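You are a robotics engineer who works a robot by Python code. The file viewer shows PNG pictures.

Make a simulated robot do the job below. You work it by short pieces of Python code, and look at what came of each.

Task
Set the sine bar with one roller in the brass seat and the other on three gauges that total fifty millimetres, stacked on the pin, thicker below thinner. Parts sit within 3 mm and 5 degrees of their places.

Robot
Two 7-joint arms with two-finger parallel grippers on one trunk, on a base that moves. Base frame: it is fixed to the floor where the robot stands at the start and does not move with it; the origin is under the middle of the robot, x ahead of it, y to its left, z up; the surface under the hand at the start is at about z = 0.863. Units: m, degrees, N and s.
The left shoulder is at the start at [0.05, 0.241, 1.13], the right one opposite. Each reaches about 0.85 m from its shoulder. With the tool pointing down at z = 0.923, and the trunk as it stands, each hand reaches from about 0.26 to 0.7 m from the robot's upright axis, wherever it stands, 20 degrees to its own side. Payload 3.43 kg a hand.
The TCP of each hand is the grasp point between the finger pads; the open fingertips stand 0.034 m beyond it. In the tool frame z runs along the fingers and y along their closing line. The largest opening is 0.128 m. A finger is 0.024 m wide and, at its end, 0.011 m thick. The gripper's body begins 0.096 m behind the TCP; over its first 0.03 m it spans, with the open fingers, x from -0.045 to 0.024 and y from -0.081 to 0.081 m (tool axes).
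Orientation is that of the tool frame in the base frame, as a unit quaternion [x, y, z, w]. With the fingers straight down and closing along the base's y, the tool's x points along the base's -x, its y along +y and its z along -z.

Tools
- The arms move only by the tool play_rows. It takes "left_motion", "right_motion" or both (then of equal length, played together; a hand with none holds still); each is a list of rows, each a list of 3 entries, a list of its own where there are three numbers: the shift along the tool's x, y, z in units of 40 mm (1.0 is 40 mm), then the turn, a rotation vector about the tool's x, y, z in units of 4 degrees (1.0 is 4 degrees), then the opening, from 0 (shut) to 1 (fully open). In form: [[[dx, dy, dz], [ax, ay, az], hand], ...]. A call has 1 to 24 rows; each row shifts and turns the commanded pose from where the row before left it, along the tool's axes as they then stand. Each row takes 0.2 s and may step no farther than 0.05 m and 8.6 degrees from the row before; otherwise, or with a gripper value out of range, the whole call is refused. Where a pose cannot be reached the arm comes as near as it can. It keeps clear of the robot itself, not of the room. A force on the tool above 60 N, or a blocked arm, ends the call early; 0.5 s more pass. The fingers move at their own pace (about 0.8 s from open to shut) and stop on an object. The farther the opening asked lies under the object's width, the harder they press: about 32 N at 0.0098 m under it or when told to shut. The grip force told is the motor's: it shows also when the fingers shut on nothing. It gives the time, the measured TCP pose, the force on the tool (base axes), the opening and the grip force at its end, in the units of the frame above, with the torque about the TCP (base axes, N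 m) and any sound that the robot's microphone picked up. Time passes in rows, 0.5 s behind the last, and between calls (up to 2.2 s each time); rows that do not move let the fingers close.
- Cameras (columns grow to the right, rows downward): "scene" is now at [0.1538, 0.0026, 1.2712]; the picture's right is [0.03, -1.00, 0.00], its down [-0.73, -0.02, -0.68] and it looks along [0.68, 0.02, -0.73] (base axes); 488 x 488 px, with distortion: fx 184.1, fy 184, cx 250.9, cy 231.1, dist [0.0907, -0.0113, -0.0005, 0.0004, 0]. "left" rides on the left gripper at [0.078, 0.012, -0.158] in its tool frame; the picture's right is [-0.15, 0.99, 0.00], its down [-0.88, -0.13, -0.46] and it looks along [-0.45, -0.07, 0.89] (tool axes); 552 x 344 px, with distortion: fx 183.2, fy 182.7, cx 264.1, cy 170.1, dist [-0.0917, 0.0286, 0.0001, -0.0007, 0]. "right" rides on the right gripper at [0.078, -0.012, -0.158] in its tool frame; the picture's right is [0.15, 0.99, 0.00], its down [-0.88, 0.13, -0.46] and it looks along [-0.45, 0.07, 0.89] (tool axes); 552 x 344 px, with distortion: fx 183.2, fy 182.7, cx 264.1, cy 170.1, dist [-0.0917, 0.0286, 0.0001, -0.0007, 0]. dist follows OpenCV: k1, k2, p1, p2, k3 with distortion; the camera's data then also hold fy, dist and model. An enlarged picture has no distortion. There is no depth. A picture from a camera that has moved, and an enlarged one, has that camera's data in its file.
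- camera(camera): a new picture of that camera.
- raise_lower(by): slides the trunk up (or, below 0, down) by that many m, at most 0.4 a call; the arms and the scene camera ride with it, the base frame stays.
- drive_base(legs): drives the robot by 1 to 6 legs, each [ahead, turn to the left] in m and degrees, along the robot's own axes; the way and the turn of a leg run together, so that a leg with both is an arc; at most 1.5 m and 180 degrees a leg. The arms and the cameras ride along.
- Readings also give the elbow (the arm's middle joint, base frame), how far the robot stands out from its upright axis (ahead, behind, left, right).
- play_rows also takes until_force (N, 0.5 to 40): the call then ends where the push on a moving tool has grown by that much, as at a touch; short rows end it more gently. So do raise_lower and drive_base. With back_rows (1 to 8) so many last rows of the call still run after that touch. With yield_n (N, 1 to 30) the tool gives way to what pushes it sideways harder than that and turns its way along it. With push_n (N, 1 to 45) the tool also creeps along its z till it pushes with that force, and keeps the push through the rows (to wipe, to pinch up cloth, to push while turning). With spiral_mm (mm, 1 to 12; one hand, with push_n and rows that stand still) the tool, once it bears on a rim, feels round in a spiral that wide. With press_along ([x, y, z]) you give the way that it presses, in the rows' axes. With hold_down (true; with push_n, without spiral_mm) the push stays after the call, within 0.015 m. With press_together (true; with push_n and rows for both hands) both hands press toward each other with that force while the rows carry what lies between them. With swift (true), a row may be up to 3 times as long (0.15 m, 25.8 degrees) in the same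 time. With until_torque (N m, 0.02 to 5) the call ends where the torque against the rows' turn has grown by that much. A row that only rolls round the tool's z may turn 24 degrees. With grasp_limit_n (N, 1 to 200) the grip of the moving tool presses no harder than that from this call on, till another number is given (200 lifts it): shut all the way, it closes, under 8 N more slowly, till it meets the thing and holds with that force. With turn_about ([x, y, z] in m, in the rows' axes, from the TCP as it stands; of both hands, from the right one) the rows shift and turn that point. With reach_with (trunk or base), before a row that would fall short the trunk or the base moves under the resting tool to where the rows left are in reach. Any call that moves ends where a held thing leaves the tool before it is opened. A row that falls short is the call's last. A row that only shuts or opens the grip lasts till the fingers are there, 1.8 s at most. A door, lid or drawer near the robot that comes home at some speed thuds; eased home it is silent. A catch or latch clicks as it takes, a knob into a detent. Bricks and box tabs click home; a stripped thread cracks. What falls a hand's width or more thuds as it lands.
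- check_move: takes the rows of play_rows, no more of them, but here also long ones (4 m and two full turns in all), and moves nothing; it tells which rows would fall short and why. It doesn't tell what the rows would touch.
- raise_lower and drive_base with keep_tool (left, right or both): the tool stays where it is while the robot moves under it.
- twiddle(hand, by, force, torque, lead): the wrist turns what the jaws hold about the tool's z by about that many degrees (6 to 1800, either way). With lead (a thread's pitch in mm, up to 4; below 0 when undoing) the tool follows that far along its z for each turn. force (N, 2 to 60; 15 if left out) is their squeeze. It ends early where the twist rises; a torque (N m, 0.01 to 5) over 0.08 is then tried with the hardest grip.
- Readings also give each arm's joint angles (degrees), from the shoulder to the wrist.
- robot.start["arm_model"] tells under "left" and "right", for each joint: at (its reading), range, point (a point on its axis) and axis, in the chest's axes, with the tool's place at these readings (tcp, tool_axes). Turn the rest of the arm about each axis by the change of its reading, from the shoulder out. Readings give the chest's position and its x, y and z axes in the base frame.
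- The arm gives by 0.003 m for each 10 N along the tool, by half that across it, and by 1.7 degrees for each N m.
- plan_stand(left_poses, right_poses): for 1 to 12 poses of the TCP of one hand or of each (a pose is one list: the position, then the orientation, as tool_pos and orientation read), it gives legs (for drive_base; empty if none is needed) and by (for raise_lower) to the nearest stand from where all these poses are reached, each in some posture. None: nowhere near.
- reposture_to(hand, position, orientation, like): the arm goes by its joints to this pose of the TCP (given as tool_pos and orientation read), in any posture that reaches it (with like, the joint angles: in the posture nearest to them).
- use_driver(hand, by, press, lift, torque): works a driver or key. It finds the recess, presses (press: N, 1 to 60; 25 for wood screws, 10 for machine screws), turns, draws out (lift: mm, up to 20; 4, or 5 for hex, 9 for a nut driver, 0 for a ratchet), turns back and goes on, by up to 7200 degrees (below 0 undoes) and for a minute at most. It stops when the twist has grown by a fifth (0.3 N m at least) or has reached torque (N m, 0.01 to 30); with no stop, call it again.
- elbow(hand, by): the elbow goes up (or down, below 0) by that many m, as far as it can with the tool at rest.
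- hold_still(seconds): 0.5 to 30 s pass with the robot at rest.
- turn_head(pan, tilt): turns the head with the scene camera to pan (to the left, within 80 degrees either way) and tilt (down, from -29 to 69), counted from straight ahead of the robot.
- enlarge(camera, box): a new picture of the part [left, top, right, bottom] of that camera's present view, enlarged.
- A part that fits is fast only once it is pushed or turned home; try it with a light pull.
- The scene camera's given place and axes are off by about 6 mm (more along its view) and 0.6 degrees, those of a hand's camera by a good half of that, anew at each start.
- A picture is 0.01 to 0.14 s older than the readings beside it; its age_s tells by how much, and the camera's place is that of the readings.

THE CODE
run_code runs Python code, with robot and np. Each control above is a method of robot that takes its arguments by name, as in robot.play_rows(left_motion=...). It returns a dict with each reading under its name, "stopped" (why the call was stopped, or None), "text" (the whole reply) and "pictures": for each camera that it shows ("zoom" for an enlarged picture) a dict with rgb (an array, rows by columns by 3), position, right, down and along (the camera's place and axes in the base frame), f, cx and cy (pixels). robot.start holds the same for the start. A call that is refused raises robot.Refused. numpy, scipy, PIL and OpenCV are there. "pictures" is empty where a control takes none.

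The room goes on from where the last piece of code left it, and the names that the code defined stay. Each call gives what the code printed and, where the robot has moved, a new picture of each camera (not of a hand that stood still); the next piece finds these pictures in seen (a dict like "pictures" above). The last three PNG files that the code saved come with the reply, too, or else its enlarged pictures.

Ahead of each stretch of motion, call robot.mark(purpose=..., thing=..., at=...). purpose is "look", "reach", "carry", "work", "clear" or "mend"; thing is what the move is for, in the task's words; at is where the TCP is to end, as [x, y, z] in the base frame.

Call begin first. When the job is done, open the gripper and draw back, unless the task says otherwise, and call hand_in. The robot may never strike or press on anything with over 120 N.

Request:
begin()

```text
The code runs in /workdir/runs/start0.
time: 0.0
left_tool_pos: [0.4713, 0.1916, 1.1593]
left_orientation: [0.0, 1.0, 0.0, 0.0]
left_wrist_force: [-0.9, 1.0, -0.6]
left_wrist_torque: [0.02, 0.03, 0.02]
left_grip_width: 0.1279
left_grasp_force: 0.1
left_joint angles: [118.2, 32.2, -83.6, 77.8, -69.5, 115.2, -128.4]
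left_elbow: [0.29, 0.3909, 1.2607]
right_tool_pos: [0.4155, -0.1467, 1.1055]
right_orientation: [-0.001, 1.0, 0.0, 0.0]
right_wrist_force: [-0.1, 0.8, 0.7]
right_wrist_torque: [0.04, -0.01, -0.02]
right_grip_width: 0.128
right_grasp_force: 0.0
right_joint angles: [108.3, 33.9, -74.4, 97.5, 109.9, -112.7, 69.8]
right_elbow: [0.3023, -0.4004, 1.2191]
trunk travel left (down, up): [-0.301, 0.1]
robot x, y, heading: [0.0, -0.0024, -0.1]
stands out: [0.519, 0.28, 0.456, 0.465]
chest position: [-0.001, -0.0002, 1.1301]
chest axes: [[1.0, 0.0, 0.0], [0.0, 1.0, 0.0], [0.0, 0.0, 1.0]]
head pan, tilt: [1.7, 46.8]
at 0 s; pictures: scene, right, left
```

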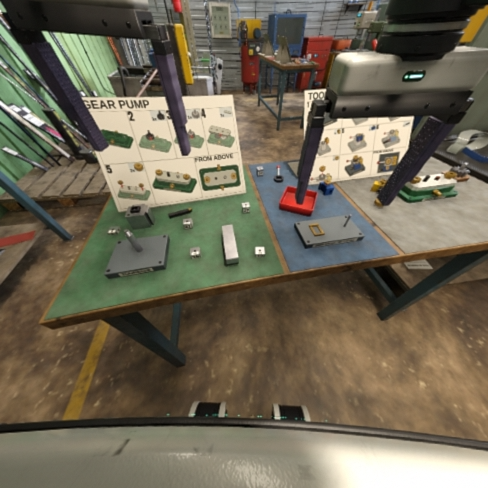

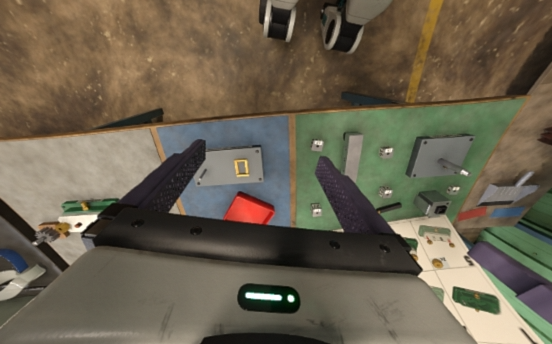

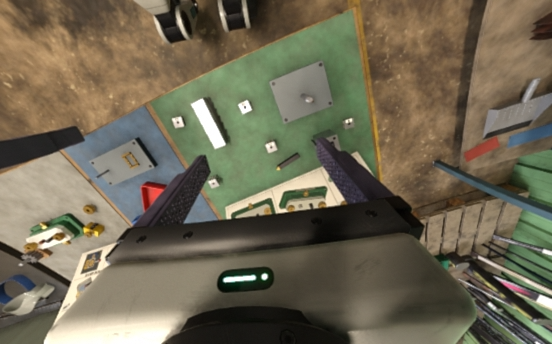

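```python
from PIL import Image
import cv2
print(robot.start.keys())
for k,v in robot.start['pictures'].items():
    print(k,{a:(b if a!='rgb' else b.shape) for a,b in v.items()})
Z={}
def zoom(cam,box,name):
    r=robot.enlarge(camera=cam,box=box)
    p=r['pictures']['zoom']; Z[name]=p
    Image.fromarray(p['rgb']).save(name+'.png')
    return p
p=zoom('scene',[90,170,210,290],'a')
print({a:(b if a!='rgb' else b.shape) for a,b in p.items()})
zoom('scene',[175,170,295,290],'b')
zoom('scene',[270,150,390,270],'c')
```

```text
dict_keys(['stopped', 'text', 'time', 'left_tool_pos', 'left_orientation', 'left_wrist_force', 'left_wrist_torque', 'left_grip_width', 'left_grasp_force', 'left_joint angles', 'left_elbow', 'right_tool_pos', 'right_orientation', 'right_wrist_force', 'right_wrist_torque', 'right_grip_width', 'right_grasp_force', 'right_joint angles', 'right_elbow', 'trunk travel left (down, up)', 'robot x, y, heading', 'stands out', 'chest position', 'chest axes', 'head pan, tilt', 'pictures', 'arm_model'])
scene {'position': array([0.1538, 0.0026, 1.2712]), 'right': array([ 0.0301, -0.9995,  0.    ]), 'down': array([-0.7286, -0.0219, -0.6846]), 'along': array([ 0.6843,  0.0206, -0.7289]), 'f': 184.1, 'cx': 250.9, 'cy': 231.1, 'fy': 184.0, 'dist': array([ 0.0907, -0.0113, -0.0005,  0.0004,  0.    ]), 'model': 'radial', 'age_s': 0.116, 'rgb': (488, 488, 3)}
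right {'position': array([ 0.3365, -0.1583,  1.2632]), 'right': array([-1.446e-01,  9.894e-01,  2.000e-04]), 'down': array([0.8806, 0.1286, 0.456 ]), 'along': array([ 0.4512,  0.0662, -0.89  ]), 'f': 183.2, 'cx': 264.1, 'cy': 170.1, 'fy': 182.7, 'dist': array([-0.0917,  0.0286,  0.0001, -0.0007,  0.    ]), 'model': 'radial', 'age_s': 0.123, 'rgb': (344, 552, 3)}
left {'position': array([0.3937, 0.2031, 1.3168]), 'right': array([ 0.1462,  0.9892, -0.    ]), 'down': array([ 0.88  , -0.1301,  0.4568]), 'along': array([ 0.4519, -0.0668, -0.8895]), 'f': 183.2, 'cx': 264.1, 'cy': 170.1, 'fy': 182.7, 'dist': array([-0.0917,  0.0286,  0.0001, -0.0007,  0.    ]), 'model': 'radial', 'age_s': 0.103, 'rgb': (344, 552, 3)}
{'position': array([0.1538, 0.0026, 1.2712]), 'right': array([ 0.0301, -0.9995,  0.    ]), 'down': array([-0.7286, -0.0219, -0.6846]), 'along': array([ 0.6843,  0.0206, -0.7289]), 'f': 758.3, 'cx': 640.9, 'cy': 248.2, 'age_s': 0.116, 'rgb': (488, 488, 3)}
at 0 s; pictures: a.png, b.png, c.png
```

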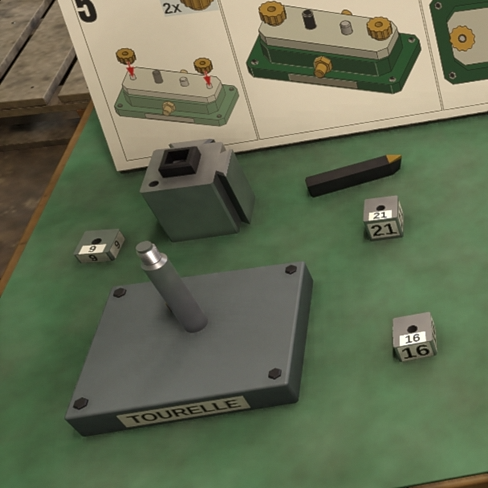

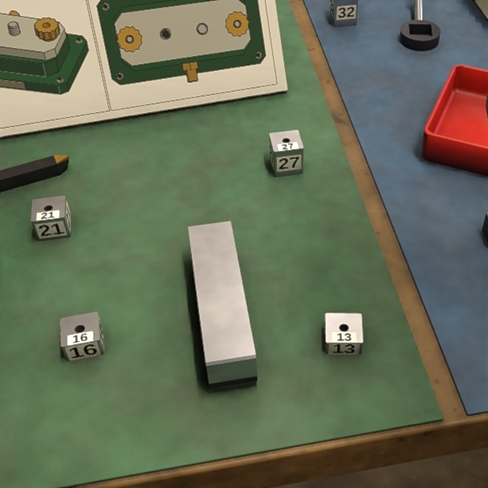

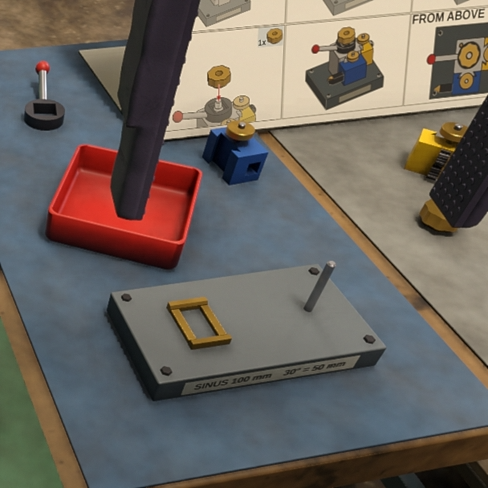

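```python
zoom('scene',[205,215,275,285],'d')
zoom('scene',[165,200,235,270],'e')
zoom('scene',[288,192,368,272],'f')
```

```text
at 0 s; pictures: d.png, e.png, f.png
```

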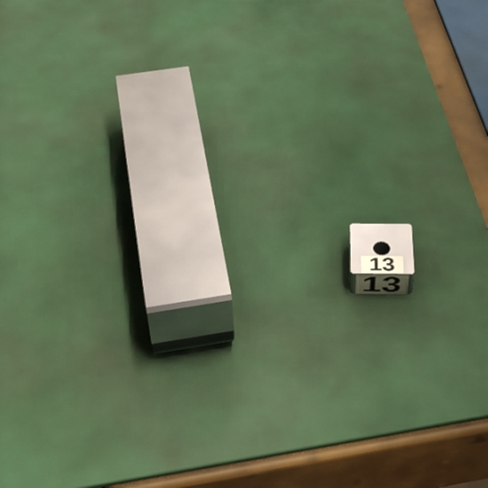

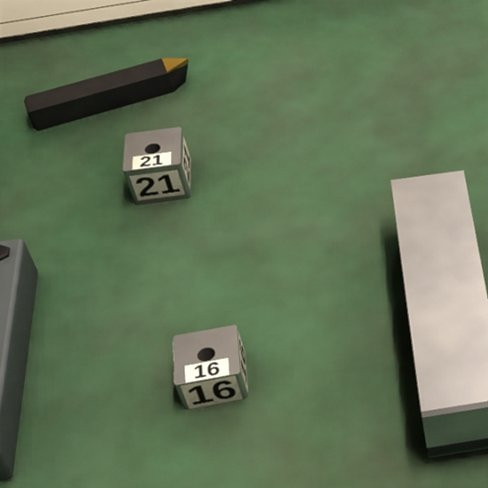

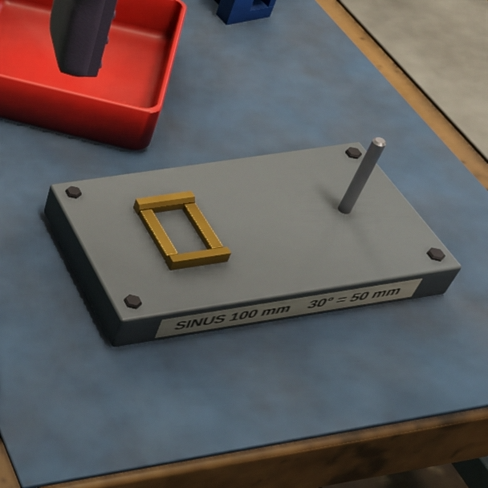

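```python
p=zoom('right',[185,135,275,195],'g')
print({a:(b if a!='rgb' else b.shape) for a,b in p.items()})
zoom('right',[300,125,405,205],'h')
zoom('left',[165,85,285,165],'i')
```

```text
{'position': array([ 0.3365, -0.1583,  1.2632]), 'right': array([-1.446e-01,  9.894e-01,  2.000e-04]), 'down': array([0.8806, 0.1286, 0.456 ]), 'along': array([ 0.4512,  0.0662, -0.89  ]), 'f': 1036.5, 'cx': 472.8, 'cy': 202.8, 'age_s': 0.123, 'rgb': (347, 552, 3)}
at 0 s; pictures: g.png, h.png, i.png
```

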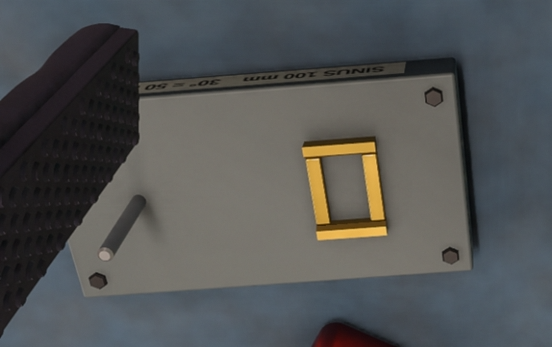

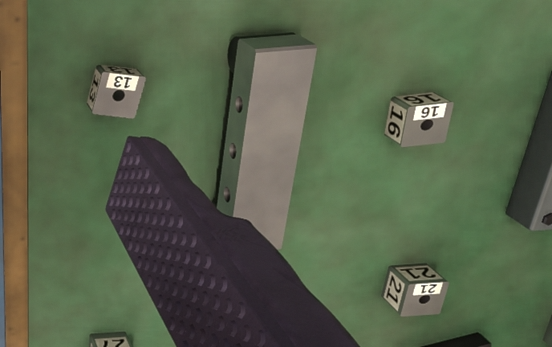

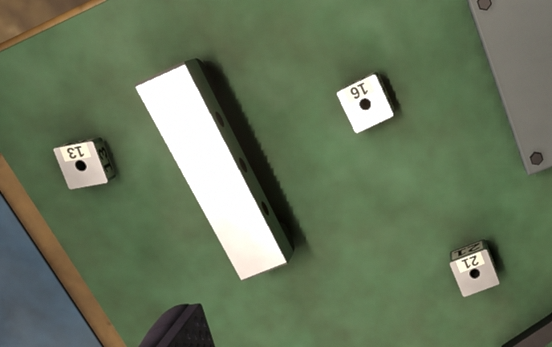

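```python
from scipy.spatial.transform import Rotation as Rot
np.set_printoptions(precision=4,suppress=True,linewidth=150)
def ray(p,uv):
    u,v=uv
    if 'dist' in p:
        K=np.array([[p['f'],0,p['cx']],[0,p['fy'],p['cy']],[0,0,1]])
        x,y=cv2.undistortPoints(np.array([[[u,v]]],float),K,np.array(p['dist'])).ravel()
    else:
        x=(u-p['cx'])/p['f'];y=(v-p['cy'])/p['f']
    d=x*np.array(p['right'])+y*np.array(p['down'])+np.array(p['along'])
    return np.array(p['position']),d/np.linalg.norm(d)
def onz(p,uv,z):
    o,d=ray(p,uv); return o+d*(z-o[2])/d[2]
def tri(obs):
    A=np.zeros((3,3));b=np.zeros(3);rs=[]
    for n,uv in obs:
        o,d=ray(Z[n] if isinstance(n,str) else n,uv);M=np.eye(3)-np.outer(d,d);A+=M;b+=M@o;rs.append((o,M))
    X=np.linalg.solve(A,b)
    return X,np.array([np.linalg.norm(M@(X-o)) for o,M in rs])*1000
def proj(p,X):
    d=np.array(X)-p['position'];x=d@p['right'];y=d@p['down'];z=d@p['along']
    if 'dist' in p:
        K=np.array([[p['f'],0,p['cx']],[0,p['fy'],p['cy']],[0,0,1]])
        return cv2.projectPoints(np.array([[x,y,z]]),np.zeros(3),np.zeros(3),K,np.array(p['dist']))[0].ravel()
    return np.array([p['cx']+p['f']*x/z,p['cy']+p['f']*y/z])
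F={'g13':[('d',(381.5,248)),('h',(118.5,95.5)),('i',(80.5,165.5))],
'g16':[('e',(206,354)),('h',(426.5,124.5)),('i',(365,104))],
'g21':[('e',(152,148)),('h',(424,299)),('i',(474.5,273))],
'pintop':[('f',(379,142)),('g',(105,255))],
'pinbase':[('f',(344.5,209)),('g',(140,200))],
'b1':[('f',(73,191)),('g',(451,256))],
'b2':[('f',(353,152)),('g',(98,281))],
'b3':[('f',(133,300)),('g',(434,97))],
'barNL':[('d',(146,307)),('h',(317,45)),('i',(185,64))],
'barNR':[('d',(231,294)),('h',(254,51)),('i',(136,88))],
'barFL':[('d',(116,76)),('i',(287,262))],
'barFR':[('d',(189,67)),('i',(241,280))],
}
for k,v in F.items(): print(k,*tri(v))
def up(n,box,s,name):
    im=Image.fromarray(Z[n]['rgb']).crop(box);im=im.resize((im.width*s,im.height*s),Image.BICUBIC);im.save(name+'.png')
zoom('right',[335,128,375,185],'j')
zoom('scene',[303,215,333,245],'k')
zoom('left',[188,92,238,152],'l')
```

```text
g13 [ 0.4566 -0.0165  0.8741] [4.4081 2.2749 2.9073]
g16 [0.4463 0.1536 0.8796] [5.031  2.2231 3.4132]
g21 [0.5516 0.2006 0.8851] [5.294  2.5464 3.0542]
pintop [ 0.5601 -0.2693  0.9118] [2.6398 2.6398]
pinbase [ 0.5573 -0.2676  0.8695] [2.7679 2.7679]
b1 [ 0.5647 -0.1331  0.8707] [2.3415 2.3415]
b2 [ 0.6027 -0.2869  0.8668] [2.8398 2.8398]
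b3 [ 0.4911 -0.1497  0.8733] [2.6473 2.6473]
barNL [0.4109 0.0667 0.896 ] [4.3644 2.878  3.1394]
barNR [0.4186 0.0374 0.8946] [4.5696 2.8416 3.3076]
barFL [0.522  0.0942 0.901 ] [2.9302 2.9302]
barFR [0.5288 0.0651 0.9005] [3.1314 3.1314]
at 0 s; pictures: j.png, k.png, l.png
```

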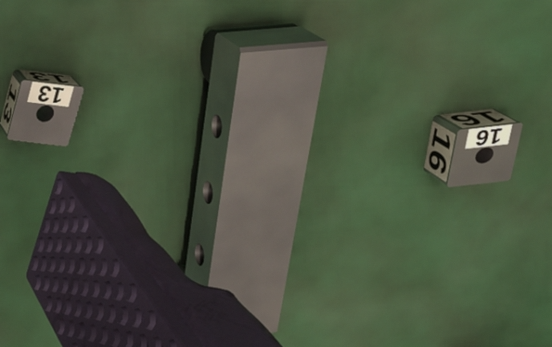

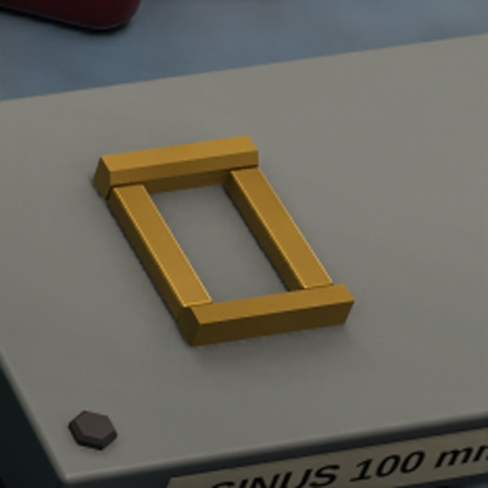

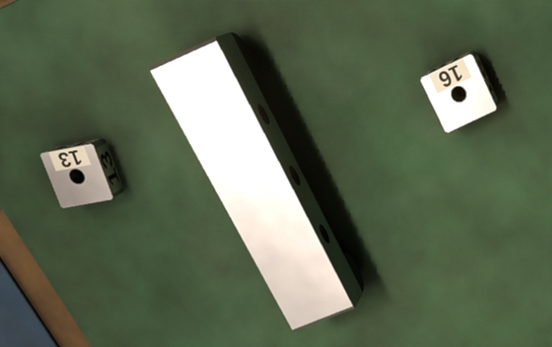

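```python
def yawsq(n,pts,z):
    P=np.array([onz(Z[n],q,z) for q in pts]);E=np.roll(P,-1,0)-P
    a=np.degrees(np.arctan2(E[:,1],E[:,0]));a=(a+45)%90-45
    return P.mean(0),a,np.linalg.norm(E,axis=1)
print(21,yawsq('e',[(124,133),(181,127),(183,165),(123,171)],.884))
print(21,yawsq('i',[(450,262),(488,250),(499,284),(462,297)],.884))
print(16,yawsq('e',[(172,334),(236,325),(242,373),(175,384)],.879))
print(16,yawsq('l',[(420,78),(471,53),(498,109),(446,134)],.879))
print(13,yawsq('d',[(350,223),(411,223),(415,274),(351,274)],.876))
print(13,yawsq('l',[(40,152),(94,143),(114,200),(61,209)],.876))
R0=Rot.from_quat([0,1,0,0])
def ori(yaw,tilt=0): return Rot.from_euler('z',yaw,degrees=True)*R0*Rot.from_euler('y',tilt,degrees=True)
def pose(p,R): return list(map(float,p))+list(map(float,R.as_quat()))
poses=[pose([.552,.2,.9],ori(5)),pose([.552,.2,1.0],ori(5)),pose([.446,.154,.9],ori(12)),pose([.457,-.016,.9],ori(0)),pose([.557,-.267,.92],ori(14)),pose([.557,-.267,1.0],ori(14)),pose([.47,.066,.91],ori(14))]
print(robot.plan_stand(right_poses=poses)['text'])
for yaw,t in [(-76,0),(-76,30),(-76,-30),(104,0),(104,30),(104,-30)]:
    R=ori(yaw,t);print(yaw,t,R.apply([0,0,1]),robot.plan_stand(right_poses=poses+[pose([.545,-.22,.96],R)])['text'])
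print(robot.start['arm_model']['right'])
```

```text
21 (array([0.5519, 0.2063, 0.884 ]), array([10.8123, 16.0604, 10.096 , 14.7859]), array([0.0245, 0.0247, 0.0251, 0.0243]))
21 (array([0.553 , 0.1977, 0.884 ]), array([ 9.9392, 10.1992, 12.3201,  9.845 ]), array([0.0238, 0.0227, 0.024 , 0.0237]))
16 (array([0.4462, 0.1589, 0.879 ]), array([12.212 , 17.8325, 13.5929, 16.9392]), array([0.0242, 0.0238, 0.0245, 0.0244]))
16 (array([0.448 , 0.1507, 0.879 ]), array([15.8488, 16.854 , 16.0625, 14.6004]), array([0.0233, 0.024 , 0.0243, 0.0241]))
13 (array([ 0.4545, -0.0121,  0.876 ]), array([1.7249, 2.4839, 1.7249, 1.6858]), array([0.0237, 0.0244, 0.0241, 0.0244]))
13 (array([ 0.4576, -0.0183,  0.876 ]), array([ 0.5128,  0.0043,  0.907 , -0.4332]), array([0.024 , 0.0244, 0.0242, 0.0245]))
legs: [[0.0, 26.6], [0.1677, 0.0], [0.0, -11.6]]
by: 0.0
-76 0 [ 0.  0. -1.] legs: [[0.0, 63.4], [0.1677, 0.0], [0.0, -48.4]]
by: 0.0
-76 30 [-0.121   0.4851 -0.866 ] legs: [[0.0, 26.6], [0.1677, 0.0], [0.0, -11.6]]
by: 0.0
-76 -30 [ 0.121  -0.4851 -0.866 ] legs: [[0.0, 63.4], [0.1677, 0.0], [0.0, -48.4]]
by: 0.0
104 0 [ 0.  0. -1.] legs: [[0.0, 63.4], [0.1677, 0.0], [0.0, -48.4]]
by: 0.0
104 30 [ 0.121  -0.4851 -0.866 ] legs: [[0.0, 63.4], [0.1677, 0.0], [0.0, -48.4]]
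by: 0.0
104 -30 [-0.121   0.4851 -0.866 ] legs: [[0.0, 26.6], [0.1677, 0.0], [0.0, -11.6]]
by: 0.0
{'at': [108.26, 33.86, -74.37, 97.52, 109.87, -112.72, 69.83], 'range': [[-66.0, 170.0], [-23.0, 147.0], [-147.0, 147.0], [2.0, 144.0], [-164.0, 164.0], [-115.0, 115.0], [-172.0, 172.0]], 'point': [[0.05, -0.1767, 0.0], [0.05, -0.2411, 0.0], [0.1233, -0.293, 0.0242], [0.303, -0.3979, 0.0891], [0.3503, -0.3237, 0.1325], [0.4152, -0.1471, 0.2113], [0.4152, -0.1471, 0.1563]], 'axis': [[0.0, -1.0, 0.0], [0.3133, 0.0, -0.9496], [0.7886, -0.5572, 0.2602], [-0.4443, -0.2238, 0.8675], [0.3182, 0.8657, 0.3863], [0.9386, -0.345, 0.0], [0.0001, 0.0001, -1.0]], 'slides': [False, False, False, False, False, False, False], 'tcp': [0.4152, -0.1471, -0.0247], 'tool_axes': [[-1.0, 0.0001, -0.0001], [0.0001, 1.0, 0.0001], [0.0001, 0.0001, -1.0]]}
at 0 s; pictures: scene
```

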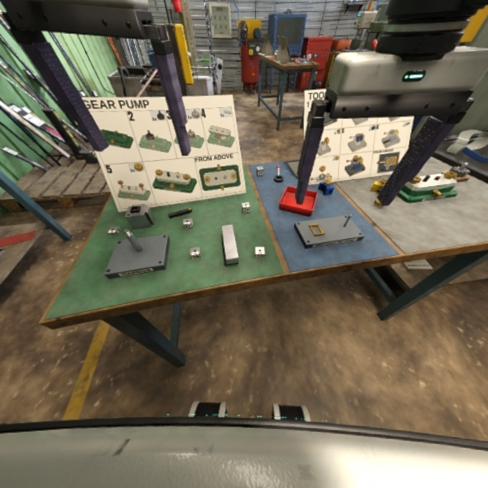

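```python
from scipy.optimize import least_squares
AM=robot.start['arm_model']
def fk(q,side='right',full=False):
    m=AM[side];R=np.eye(3);t=np.zeros(3);pts=[]
    for a,p,q0,qi in zip(m['axis'],m['point'],m['at'],q):
        p=np.array(p);pts.append(R@p+t)
        Ri=Rot.from_rotvec(np.radians(qi-q0)*np.array(a)/np.linalg.norm(a)).as_matrix()
        t=t+R@(p-Ri@p);R=R@Ri
    P=R@np.array(m['tcp'])+t;Rt=R@np.array(m['tool_axes']).T
    return (P,Rt,pts) if full else (P,Rt)
def ik(p,R,q0,base=(0,0,0),cz=1.13,side='right'):
    Rb=Rot.from_euler('z',base[2],degrees=True)
    pl=Rb.inv().apply(np.array(p)-[base[0],base[1],cz]);Rl=(Rb.inv()*R).as_matrix()
    rg=np.array(AM[side]['range']);mid=rg.mean(1);hw=(rg[:,1]-rg[:,0])/2
    def f(q):
        P,Rt=fk(q,side)
        return np.r_[(P-pl)*1000,Rot.from_matrix(Rt@Rl.T).as_rotvec()*300,0.5*((q-mid)/hw)**5,0.002*(q-q0)]
    s=least_squares(f,np.clip(q0,rg[:,0]+.1,rg[:,1]-.1),bounds=(rg[:,0],rg[:,1]),max_nfev=60)
    return s.x,np.linalg.norm(s.fun[:6])
S=robot.start['pictures']['scene']
print('edge',onz(S,(48,321),.86),onz(S,(290,275),.86),onz(S,(400,256),.86))
print('wheels',onz(S,(207,402),.05),onz(S,(291,405),.05))
print('board base',onz(S,(119,212),.863),onz(S,(246,193),.863))
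print('board top', [onz(S,(233,95),z) for z in (1.0,1.05,1.1)])
q0=np.array(AM['right']['at'])
tests=[([.552,.2,.9],ori(11)),([.552,.2,1.0],ori(11)),([.446,.154,.9],ori(16)),([.446,.154,1.0],ori(16)),([.457,-.016,.9],ori(0)),([.457,-.016,1.0],ori(0)),([.557,-.267,.92],ori(14)),([.557,-.267,1.0],ori(14)),([.47,.066,.91],ori(14)),([.54,-.2,.96],ori(-76,30)),([.54,-.2,.96],ori(-76,15)),([.54,-.2,.96],ori(104,-30)),([.54,-.2,.96],ori(104,0))]
for leg in [(0.06,20),(0.1,15),(0.1,22),(0.13,18)]:
    th=np.radians(leg[1]);base=(leg[0]*np.sin(th)/th,leg[0]*(1-np.cos(th))/th,leg[1]);print(leg,base)
    for p,R in tests:
        q,e=ik(p,R,q0,base);print('  ',p,q.round(0),round(e,1))
```

```text
edge [0.2839 0.4075 0.86  ] [ 0.393  -0.0874  0.86  ] [ 0.4625 -0.3757  0.86  ]
wheels [0.1924 0.2103 0.05  ] [ 0.1945 -0.1826  0.05  ]
board base [0.6085 0.4418 0.863 ] [0.7329 0.0385 0.863 ]
board top [array([1.4847, 0.1464, 1.    ]), array([1.2394, 0.1199, 1.05  ]), array([0.994 , 0.0934, 1.1   ])]
(0.06, 20) (np.float64(0.05878893216306098), np.float64(0.010366074907387304), 20)
   [0.552, 0.2, 0.9] [ 95.   3. -98.  63.  98. -86.  69.] 0.0
   [0.552, 0.2, 1.0] [106.   2. -97.  59. 107. -93.  66.] 0.0
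   [0.446, 0.154, 0.9] [ 99.  13. -99.  96.  98. -82.  86.] 0.0
   [0.446, 0.154, 1.0] [113.  12. -98.  93. 112. -86.  82.] 0.0
   [0.457, -0.016, 0.9] [ 100.   45. -100.  123.   94.  -84.   97.] 0.0
   [0.457, -0.016, 1.0] [ 118.   44. -101.  119.  112.  -88.   93.] 0.0
   [0.557, -0.267, 0.92] [ 96.  85. -92. 112.  92. -94.  33.] 0.0
   [0.557, -0.267, 1.0] [ 121.   82. -104.  108.   99. -104.   33.] 0.0
   [0.47, 0.066, 0.91] [ 101.   29. -100.  109.   98.  -83.   84.] 0.0
   [0.54, -0.2, 0.96] [ 89.  89. -83. 106. 119. -84. 114.] 0.0
   [0.54, -0.2, 0.96] [100.  83. -90. 112. 107. -90. 126.] 0.0
   [0.54, -0.2, 0.96] [ 88.  89. -82. 106. 119. -84. -66.] 0.0
   [0.54, -0.2, 0.96] [ 112.   76. -102.  116.   99.  -96.  -44.] 0.0
(0.1, 15) (np.float64(0.09886159294653693), np.float64(0.013015375626880056), 15)
   [0.552, 0.2, 0.9] [ 96.  -3. -97.  67.  98. -85.  72.] 0.0
   [0.552, 0.2, 1.0] [109.  -4. -98.  62. 111. -91.  69.] 0.0
   [0.446, 0.154, 0.9] [ 99.   5. -98.  98.  98. -82.  90.] 0.0
   [0.446, 0.154, 1.0] [113.   6. -96.  94. 113. -85.  86.] 0.0
   [0.457, -0.016, 0.9] [ 101.   38. -100.  126.   95.  -82.  102.] 0.0
   [0.457, -0.016, 1.0] [118.  38. -98. 122. 113. -86.  97.] 0.0
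   [0.557, -0.267, 0.92] [ 99.  82. -95. 117.  93. -93.  36.] 0.0
   [0.557, -0.267, 1.0] [ 122.   79. -105.  113.  102. -102.   36.] 0.0
   [0.47, 0.066, 0.91] [102.  22. -99. 111.  98. -82.  88.] 0.0
   [0.54, -0.2, 0.96] [ 90.  86. -83. 112. 119. -82. 116.] 0.0
   [0.54, -0.2, 0.96] [102.  80. -91. 117. 108. -89. 129.] 0.0
   [0.54, -0.2, 0.96] [ 71.  86. -64. 112. 118. -84. -63.] 0.0
   [0.54, -0.2, 0.96] [107.  72. -96. 121. 100. -96. -40.] 0.0
(0.1, 22) (np.float64(0.09756080354774987), np.float64(0.01896389915333584), 22)
   [0.552, 0.2, 0.9] [ 97.   9. -98.  78.  98. -84.  79.] 0.0
   [0.552, 0.2, 1.0] [109.   8. -98.  74. 109. -90.  76.] 0.0
   [0.446, 0.154, 0.9] [100.  15. -99. 106.  97. -81.  95.] 0.0
   [0.446, 0.154, 1.0] [114.  15. -97. 102. 113. -85.  91.] 0.0
   [0.457, -0.016, 0.9] [ 101.   49. -100.  133.   94.  -84.  105.] 0.0
   [0.457, -0.016, 1.0] [119.  48. -98. 129. 113. -89. 101.] 0.0
   [0.557, -0.267, 0.92] [ 73.  96. -69. 121.  94. -93.  34.] 0.0
   [0.557, -0.267, 1.0] [  62.   93.  -41.  118.  101. -107.   35.] 0.0
   [0.47, 0.066, 0.91] [ 102.   32. -100.  119.   97.  -82.   93.] 0.0
   [0.54, -0.2, 0.96] [ 87.  99. -81. 115. 121. -83. 114.] 0.0
   [0.54, -0.2, 0.96] [ 85.  94. -74. 121. 108. -91. 127.] 0.0
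   [0.54, -0.2, 0.96] [ 88.  99. -81. 115. 120. -83. -66.] 0.0
   [0.54, -0.2, 0.96] [ 107.   85.  -94.  126.   99. -100.  -41.] 0.0
(0.13, 18) (np.float64(0.12787211360085057), np.float64(0.020252953145786262), 18)
   [0.552, 0.2, 0.9] [ 97.   4. -98.  79.  99. -84.  81.] 0.0
   [0.552, 0.2, 1.0] [111.   3. -98.  75. 112. -89.  78.] 0.0
   [0.446, 0.154, 0.9] [100.   9. -98. 106.  98. -81.  98.] 0.0
   [0.446, 0.154, 1.0] [115.   9. -95. 103. 114. -84.  93.] 0.0
   [0.457, -0.016, 0.9] [ 101.   42. -100.  134.   94.  -82.  109.] 0.0
   [0.457, -0.016, 1.0] [118.  42. -95. 130. 114. -87. 105.] 0.0
   [0.557, -0.267, 0.92] [ 82.  92. -77. 125.  93. -94.  37.] 0.0
   [0.557, -0.267, 1.0] [ 107.   89.  -86.  121.  102. -108.   39.] 0.0
   [0.47, 0.066, 0.91] [102.  26. -99. 120.  98. -81.  96.] 0.0
   [0.54, -0.2, 0.96] [ 87.  97. -81. 119. 120. -82. 116.] 0.0
   [0.54, -0.2, 0.96] [ 92.  91. -80. 125. 109. -90. 130.] 0.0
   [0.54, -0.2, 0.96] [ 72.  97. -67. 119. 122. -80. -65.] 0.0
   [0.54, -0.2, 0.96] [111.  82. -98. 129. 101. -98. -38.] 0.0
at 0 s; pictures: none, as the robot has not moved
```

```python
robot.mark(purpose='reach',thing='21 mm gauge',at=[0.552,0.2,0.9])
r=robot.drive_base(legs=[[0.06,18]])
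print(r['text'])
last=r
```

```text
time: 1.5
left_tool_pos: [0.4476, 0.3351, 1.16]
left_orientation: [-0.156, 0.988, 0.0, 0.0]
left_wrist_force: [0.9, -0.7, 0.4]
left_wrist_torque: [-0.02, 0.02, -0.01]
left_grip_width: 0.1279
left_grasp_force: 0.0
left_joint angles: [118.2, 32.2, -83.5, 77.9, -69.4, 115.2, -128.3]
left_elbow: [0.2143, 0.4665, 1.2597]
right_tool_pos: [0.4995, -0.0027, 1.1054]
right_orientation: [-0.157, 0.988, 0.0, 0.0]
right_wrist_force: [-0.3, -0.6, -0.2]
right_wrist_torque: [0.01, 0.02, 0.01]
right_grip_width: 0.128
right_grasp_force: 0.0
right_joint angles: [108.2, 33.8, -74.4, 97.4, 109.8, -112.8, 69.8]
right_elbow: [0.4712, -0.2748, 1.2193]
trunk travel left (down, up): [-0.301, 0.1]
robot x, y, heading: [0.0572, 0.0078, 18.3]
stands out: [0.518, 0.28, 0.455, 0.465]
chest position: [0.0597, 0.0078, 1.1303]
chest axes: [[0.9507, 0.3103, 0.0004], [-0.3103, 0.9507, 0.0005], [-0.0003, -0.0006, 1.0]]
head pan, tilt: [1.7, 46.8]
at 2 s; pictures: scene, right, left
```

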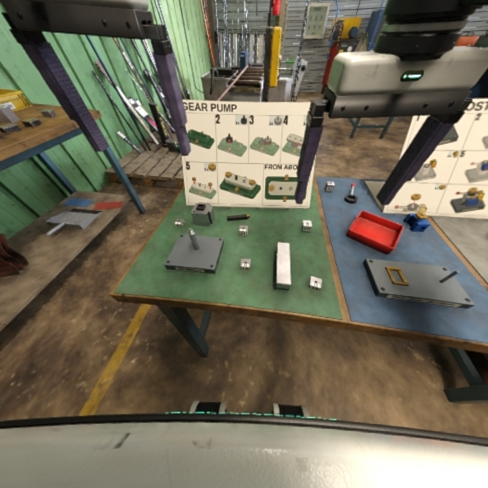

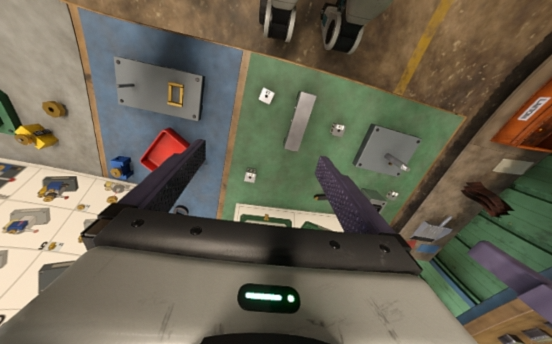

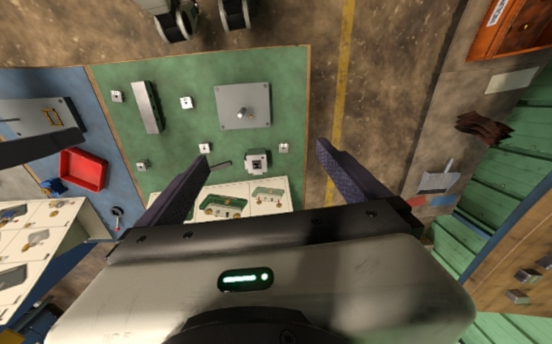

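```python
zoom('right',[108,55,208,122],'r1p')
zoom('right',[253,83,358,155],'r1g')
zoom('scene',[360,225,480,345],'s1p')
```

```text
at 2 s; pictures: r1p.png, r1g.png, s1p.png
```

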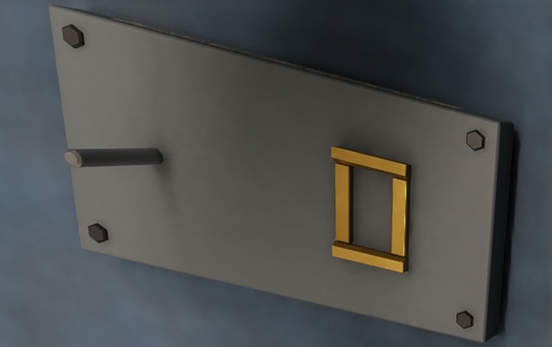

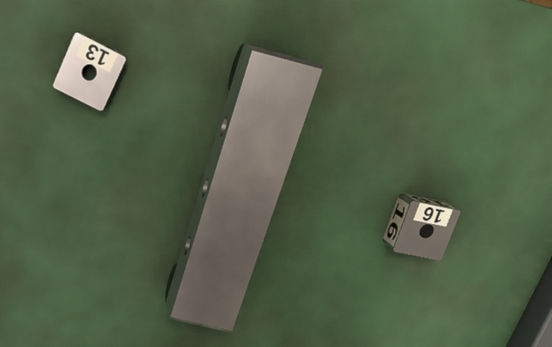

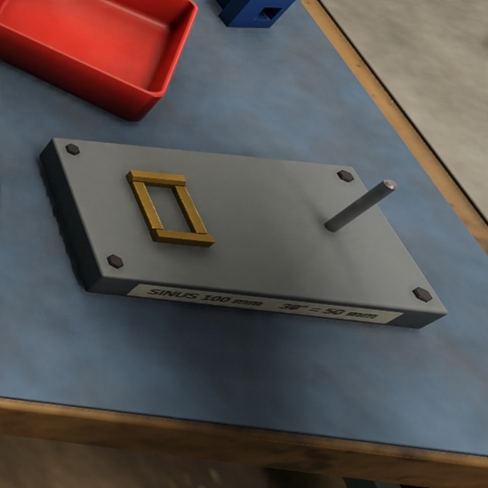

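```python
zoom('scene',[232,205,328,301],'s1g')
zoom('left',[105,75,220,160],'l1g')
zoom('left',[120,78,175,138],'l1b')
```

```text
at 2 s; pictures: s1g.png, l1g.png, l1b.png
```

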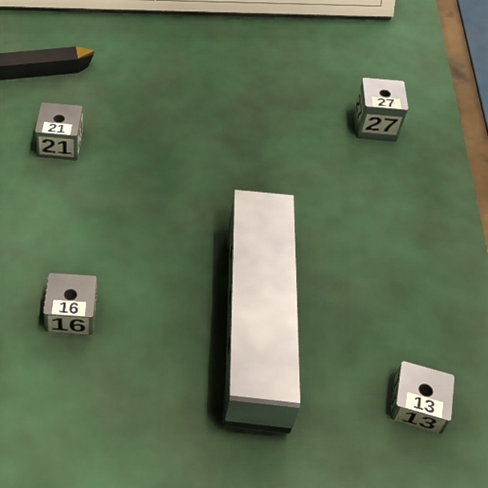

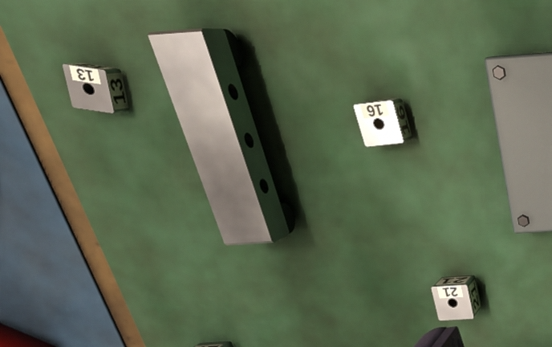

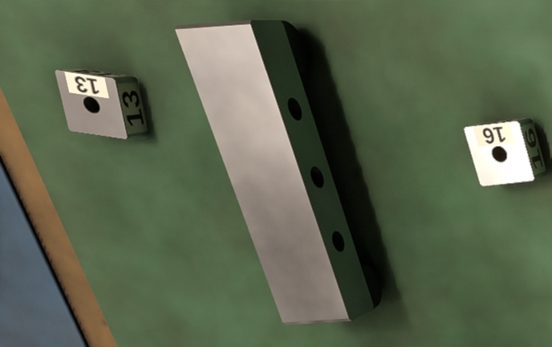

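```python
from scipy import ndimage as ndi
def blob(n,uv,rad=14):
    g=Z[n]['rgb'].astype(float).mean(2);u,v=int(round(uv[0])),int(round(uv[1]))
    x0,y0=max(u-rad,0),max(v-rad,0);w=g[y0:v+rad+1,x0:u+rad+1]
    s=4;w=cv2.resize(w,None,fx=s,fy=s,interpolation=cv2.INTER_CUBIC)
    c=g[v-1:v+2,u-1:u+2].mean();th=c+0.4*(np.median(w[w>c+25])-c)
    L,_=ndi.label(w<th);m=L==L[(v-y0)*s+2,(u-x0)*s+2];m=ndi.binary_fill_holes(m)
    yy,xx=np.nonzero(m)
    return (x0+(xx.mean()+.5)/s-.5,y0+(yy.mean()+.5)/s-.5),2*np.sqrt(m.sum()/np.pi)/s
# picture -> (camera, station)
ST={}
for n in 'abcdefk':ST[n]=('scene','s0')
for n in 'ghj':ST[n]=('right','r0')
for n in 'il':ST[n]=('left','l0')
for n in ['r1p','r1g']:ST[n]=('right','r1')
for n in ['s1p','s1g']:ST[n]=('scene','s1')
for n in ['l1g','l1b']:ST[n]=('left','l1')
F['g13']+=[('r1g',(89,72)),('s1g',(425.5,390)),('l1g',(88,89))]
F['g16']+=[('r1g',(426,231)),('s1g',(70,295)),('l1g',(378.5,124))]
F['g21']+=[('s1g',(59,118)),('l1g',(452.5,303))]
for k in ['g13','g16','g21']:
    o=[]
    for n,uv in F[k]:
        c,d=blob(n,uv);X,_=tri(F[k]);print(k,n,uv,np.round(c,1),round(d*((X-Z[n]['position'])@Z[n]['along'])/Z[n]['f']*1000,1));o.append((n,c if np.hypot(c[0]-uv[0],c[1]-uv[1])<2 else uv))
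    F[k]=o
F['pintop']+=[('r1p',(71,158)),('s1p',(390,184))]
F['pinbase']+=[('r1p',(156,156)),('s1p',(331,226))]
F['b1']+=[('r1p',(464,320)),('s1p',(72,148.5))]
F['b2']+=[('r1p',(96,233)),('s1p',(346,174.5))]
F['b3']+=[('r1p',(475,140)),('s1p',(115,260))]
F['b4']=[('r1p',(71.5,35)),('s1p',(423,293.5)),('f',(437,253))]
F['barNL']+=[('r1g',(322,69)),('s1g',(230,397)),('l1b',(251,24))]
F['barNR']+=[('r1g',(252,51)),('s1g',(300,402)),('l1b',(175,29))]
F['barFL']+=[('r1g',(233,330)),('s1g',(235,190)),('l1b',(349,319))]
F['barFR']+=[('r1g',(171,317)),('s1g',(293.5,195)),('l1b',(282,322))]
def corr(p,cam,st=None):
    e=CAL[cam].copy()
    if st is not None and st in STE: e=e+STE[st]
    M=np.array([p['right'],p['down'],p['along']]).T
    q=dict(p);q['position']=p['position']+M@e[:3];M2=M@Rot.from_rotvec(e[3:]).as_matrix()
    q['right'],q['down'],q['along']=M2.T;return q
EXTRA=[]
def ba(verbose=True):
    global CAL,STE,P
    cams=['scene','right','left'];sts=sorted({ST[n][1] for v in F.values() for n,_ in v});names=list(F)
    x0=np.r_[np.zeros(18+6*len(sts)+3),np.concatenate([tri(F[k])[0] for k in names])]
    def un(x):
        global CAL,STE,P,B0
        CAL={c:x[6*i:6*i+6] for i,c in enumerate(cams)}
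        STE={s:x[18+6*i:24+6*i] for i,s in enumerate(sts)}
        o=18+6*len(sts);B0=x[o:o+3];P={k:x[o+3+3*i:o+6+3*i] for i,k in enumerate(names)}
    def f(x,pr=False):
        un(x);res=[];C={}
        Rb=Rot.from_rotvec([0,0,B0[2]]).as_matrix()
        for k in names:
            for n,uv in F[k]:
                if n not in C:C[n]=corr(Z[n],*ST[n])
                X=P[k]
                if ST[n][1][1:]=='0':X=Rb@X+[B0[0],B0[1],0]
                e=proj(C[n],X)-uv
                if pr and np.abs(e).max()>1.5:print('  res',k,n,e.round(1))
                res+=list(e/(0.4 if k[0]=='g' else 1.5 if k=='pinbase' else 0.8))
        for c in cams:
            s=1 if c=='scene' else .55
            res+=list(CAL[c]/(s*np.array([.004,.004,.006,.007,.007,.007])))
        for s in sts:res+=list(STE[s]/np.array([.0003]*3+[.0007]*3))
        res+=list(B0/[.002,.002,.003])
        res+=[(P['g21'][2]-P['g13'][2]-.008)/.0002,(P['g16'][2]-P['g13'][2]-.003)/.0002,(P['g13'][2]-.876)/.005]
        res+=[(P[b][2]-P['b1'][2])/.0003 for b in ['b2','b3','b4']]+list((P['pintop']-P['pinbase'])[:2]/.0002)
        for g in EXTRA:res+=list(g())
        return np.array(res)
    s=least_squares(f,x0,x_scale=0.001);f(s.x,verbose)
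    cov=np.linalg.inv(s.jac.T@s.jac);sd=np.sqrt(np.diag(cov));o=21+6*len(sts)
    if verbose:
        print('cost',s.cost,len(s.fun),'B0',B0)
        for i,c in enumerate(cams):print(c,CAL[c],sd[6*i:6*i+6])
        for i,k in enumerate(names):print(k,P[k],sd[o+3*i:o+3*i+3])
ba()
```

```text
g13 d (381.5, 248) [381.2 248. ] 5.5
g13 h (118.5, 95.5) [118.1  95.1] 6.1
g13 i (80.5, 165.5) [ 80.2 165.1] 5.9
g13 r1g (89, 72) [88.7 71.9] 6.5
g13 s1g (425.5, 390) [425.4 389.8] 5.9
g13 l1g (88, 89) [88.1 88.5] 6.1
g16 e (206, 354) [205.8 353.9] 5.7
g16 h (426.5, 124.5) [426.4 124.4] 6.1
g16 i (365, 104) [364.7 103.7] 6.0
g16 r1g (426, 231) [426.1 230.6] 6.4
g16 s1g (70, 295) [ 70.1 294.3] 5.7
g16 l1g (378.5, 124) [378.2 123.4] 6.0
g21 e (152, 148) [152.1 148.2] 5.1
g21 h (424, 299) [424.  298.9] 5.6
g21 i (474.5, 273) [474.2 273. ] 5.6
g21 s1g (59, 118) [ 58.7 118.3] 5.0
g21 l1g (452.5, 303) [452.2 302.5] 5.4
  res barNL h [-1.   1.8]
cost 31.097232921349605 189 B0 [-0.0005 -0.0016  0.0009]
scene [ 0.003   0.0037  0.001   0.0051  0.0074 -0.0041] [0.0016 0.0019 0.0023 0.0024 0.0023 0.0021]
right [ 0.0004  0.0012  0.0019  0.0033  0.0008 -0.0007] [0.0019 0.0016 0.0021 0.0024 0.002  0.0024]
left [ 0.0004 -0.0006 -0.004   0.0014  0.0012  0.0033] [0.0019 0.0017 0.0021 0.0029 0.0024 0.0024]
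g13 [ 0.4553 -0.0176  0.8747] [0.0019 0.0019 0.003 ]
g16 [0.4463 0.1529 0.8778] [0.0019 0.0016 0.003 ]
g21 [0.5525 0.2002 0.8827] [0.0022 0.0017 0.003 ]
pintop [ 0.5488 -0.2641  0.9251] [0.0024 0.0032 0.0028]
pinbase [ 0.5488 -0.2641  0.881 ] [0.0024 0.0032 0.0031]
b1 [ 0.5551 -0.1335  0.883 ] [0.0023 0.0024 0.003 ]
b2 [ 0.589  -0.2808  0.883 ] [0.0026 0.0033 0.003 ]
b3 [ 0.4853 -0.1497  0.883 ] [0.0021 0.0025 0.003 ]
barNL [0.4106 0.0656 0.8951] [0.0018 0.0016 0.0029]
barNR [0.4176 0.0363 0.8951] [0.0018 0.0017 0.0029]
barFL [0.5244 0.0917 0.8951] [0.0021 0.0016 0.0029]
barFR [0.531  0.0624 0.8953] [0.0021 0.0017 0.0029]
b4 [ 0.5191 -0.297   0.883 ] [0.0023 0.0034 0.003 ]
at 2 s; pictures: none, as the robot has not moved
```

```python
from scipy.spatial.transform import Slerp
from scipy.special import comb
def cur(side='right'):
    return np.array(last[side+'_tool_pos'],float),Rot.from_quat(last[side+'_orientation'])
HAND={'right':1.0,'left':1.0}
def polyround(pts,rad):
    pts=[np.array(p,float) for p in pts];out=[pts[0]]
    for i in range(1,len(pts)-1):
        a,b,c=pts[i-1:i+2];la=np.linalg.norm(b-a);lc=np.linalg.norm(c-b)
        ra=min(rad,la*.5);rc=min(rad*1.5,lc*.5)
        A=b+(a-b)/la*ra;C=b+(c-b)/lc*rc
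        for t in np.linspace(0,1,20):out.append((1-t)**2*A+2*t*(1-t)*b+t*t*C)
    out.append(pts[-1]);return np.array(out)
def mkrows(pts,R1=None,hand=None,side='right',n=None,step=0.04,rad=0.04,rspan=(0,1),hspan=(0,.7),ease=True,start=None):
    p0,Ra=start or cur(side)
    if R1 is None:R1=Ra
    h0=HAND[side];h1=h0 if hand is None else hand
    W=polyround([p0]+list(pts),rad);s=np.r_[0,np.cumsum(np.linalg.norm(np.diff(W,axis=0),axis=1))];L=s[-1]
    ang=np.degrees((Ra.inv()*R1).magnitude())
    if n is None:n=int(max(2,np.ceil(1.34*L/step),np.ceil(1.34*ang/(rspan[1]-rspan[0])/8)))
    def prof(t):
        if not ease:return t
        a=.25;v=1/(1-a)
        return v*t*t/(2*a) if t<a else (1-v*(1-t)**2/(2*a) if t>1-a else v*(t-a/2))
    sl=Slerp([0,1],Rot.concatenate([Ra,R1]));rows=[];pp,Rp=p0,Ra
    for i in range(1,n+1):
        u=prof(i/n);p=np.array([np.interp(u*L,s,W[:,k]) for k in range(3)]) if L>0 else p0
        R=sl(float(np.clip((u-rspan[0])/(rspan[1]-rspan[0]),0,1)))
        h=h0+(h1-h0)*float(np.clip((u-hspan[0])/(hspan[1]-hspan[0]),0,1))
        rows.append([(Rp.inv().apply(p-pp)/.04).tolist(),(np.degrees((Rp.inv()*R).as_rotvec())/4).tolist(),h]);pp,Rp=p,R
    return rows
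def show(r):
    R=Rot.from_quat(r['right_orientation']);e=(R*R0.inv()).as_euler('ZYX',degrees=True)
    print('t',r['time'],'stop',r['stopped'],'pos',r['right_tool_pos'],'ypr',e.round(2),'F',r['right_wrist_force'],'T',r['right_wrist_torque'],'w',r['right_grip_width'],'gf',r['right_grasp_force'],'q',r['right_joint angles'],'chest',r['chest position'])
    for k in r:
        if k not in robot.start:print('  ',k,r[k])
def play(right=None,left=None,**kw):
    global last
    a={}
    if right:a['right_motion']=right
    if left:a['left_motion']=left
    r=robot.play_rows(**a,**kw);last=r
    if right:HAND['right']=right[-1][2]
    if left:HAND['left']=left[-1][2]
    show(r);return r
tgt=[P['g21'][0],P['g21'][1],0.957]
rr=mkrows([[.545,.17,1.02],tgt],ori(11),hand=0.42,n=10)
lr=mkrows([[.34,.43,1.15]],side='left',n=7);lr+=[[[0,0,0],[0,0,0],1.0]]*3
c=robot.check_move(right_motion=rr,left_motion=lr);print(c['text'])
print(last['right_orientation'],last['right_tool_pos'])
```

```text
every row is in reach
[-0.157, 0.988, 0.0, 0.0] [0.4995, -0.0027, 1.1054]
at 2 s; pictures: scene
```

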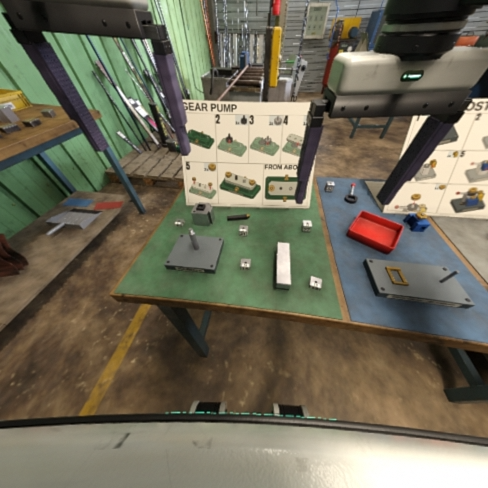

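```python
robot.mark(purpose='reach',thing='21 mm gauge',at=[0.5525,0.2002,0.9])
r=play(rr,lr)
def zat(cam,X,name,st,half=None):
    pic=robot.camera(camera=cam)['pictures'][cam]
    u,v=proj(corr(pic,cam),X)
    hw,hh=(41,41) if cam=='scene' else (46,29)
    if half:hw,hh=hw*half,hh*half
    H,W=pic['rgb'].shape[:2]
    u=np.clip(u,hw,W-hw);v=np.clip(v,hh,H-hh)
    ST[name]=(cam,st)
    return zoom(cam,[int(u-hw),int(v-hh),int(u+hw),int(v+hh)],name)
zat('right',P['g21'],'r2a','r2');zat('right',P['g16'],'r2b','r2');zat('right',(P['barNL']+P['barFR'])/2+[0,-.02,0],'r2c','r2',2.6)
```

```text
t 4.0 stop None pos [0.5534, 0.2011, 0.9569] ypr [11.02  0.11  0.01] F [0.9, -0.1, -0.4] T [-0.04, 0.05, 0.01] w 0.0537 gf 0.1 q [99.4, -1.1, -93.5, 57.5, 99.9, -92.1, 65.5] chest [0.0591, 0.0089, 1.1308]
   left joints allow a turn about the tool's z of [30.0, -320.0]
   right joints allow a turn about the tool's z of [110.0, -230.0]
at 4 s; pictures: scene, right, left, r2a.png, r2b.png, r2c.png
```

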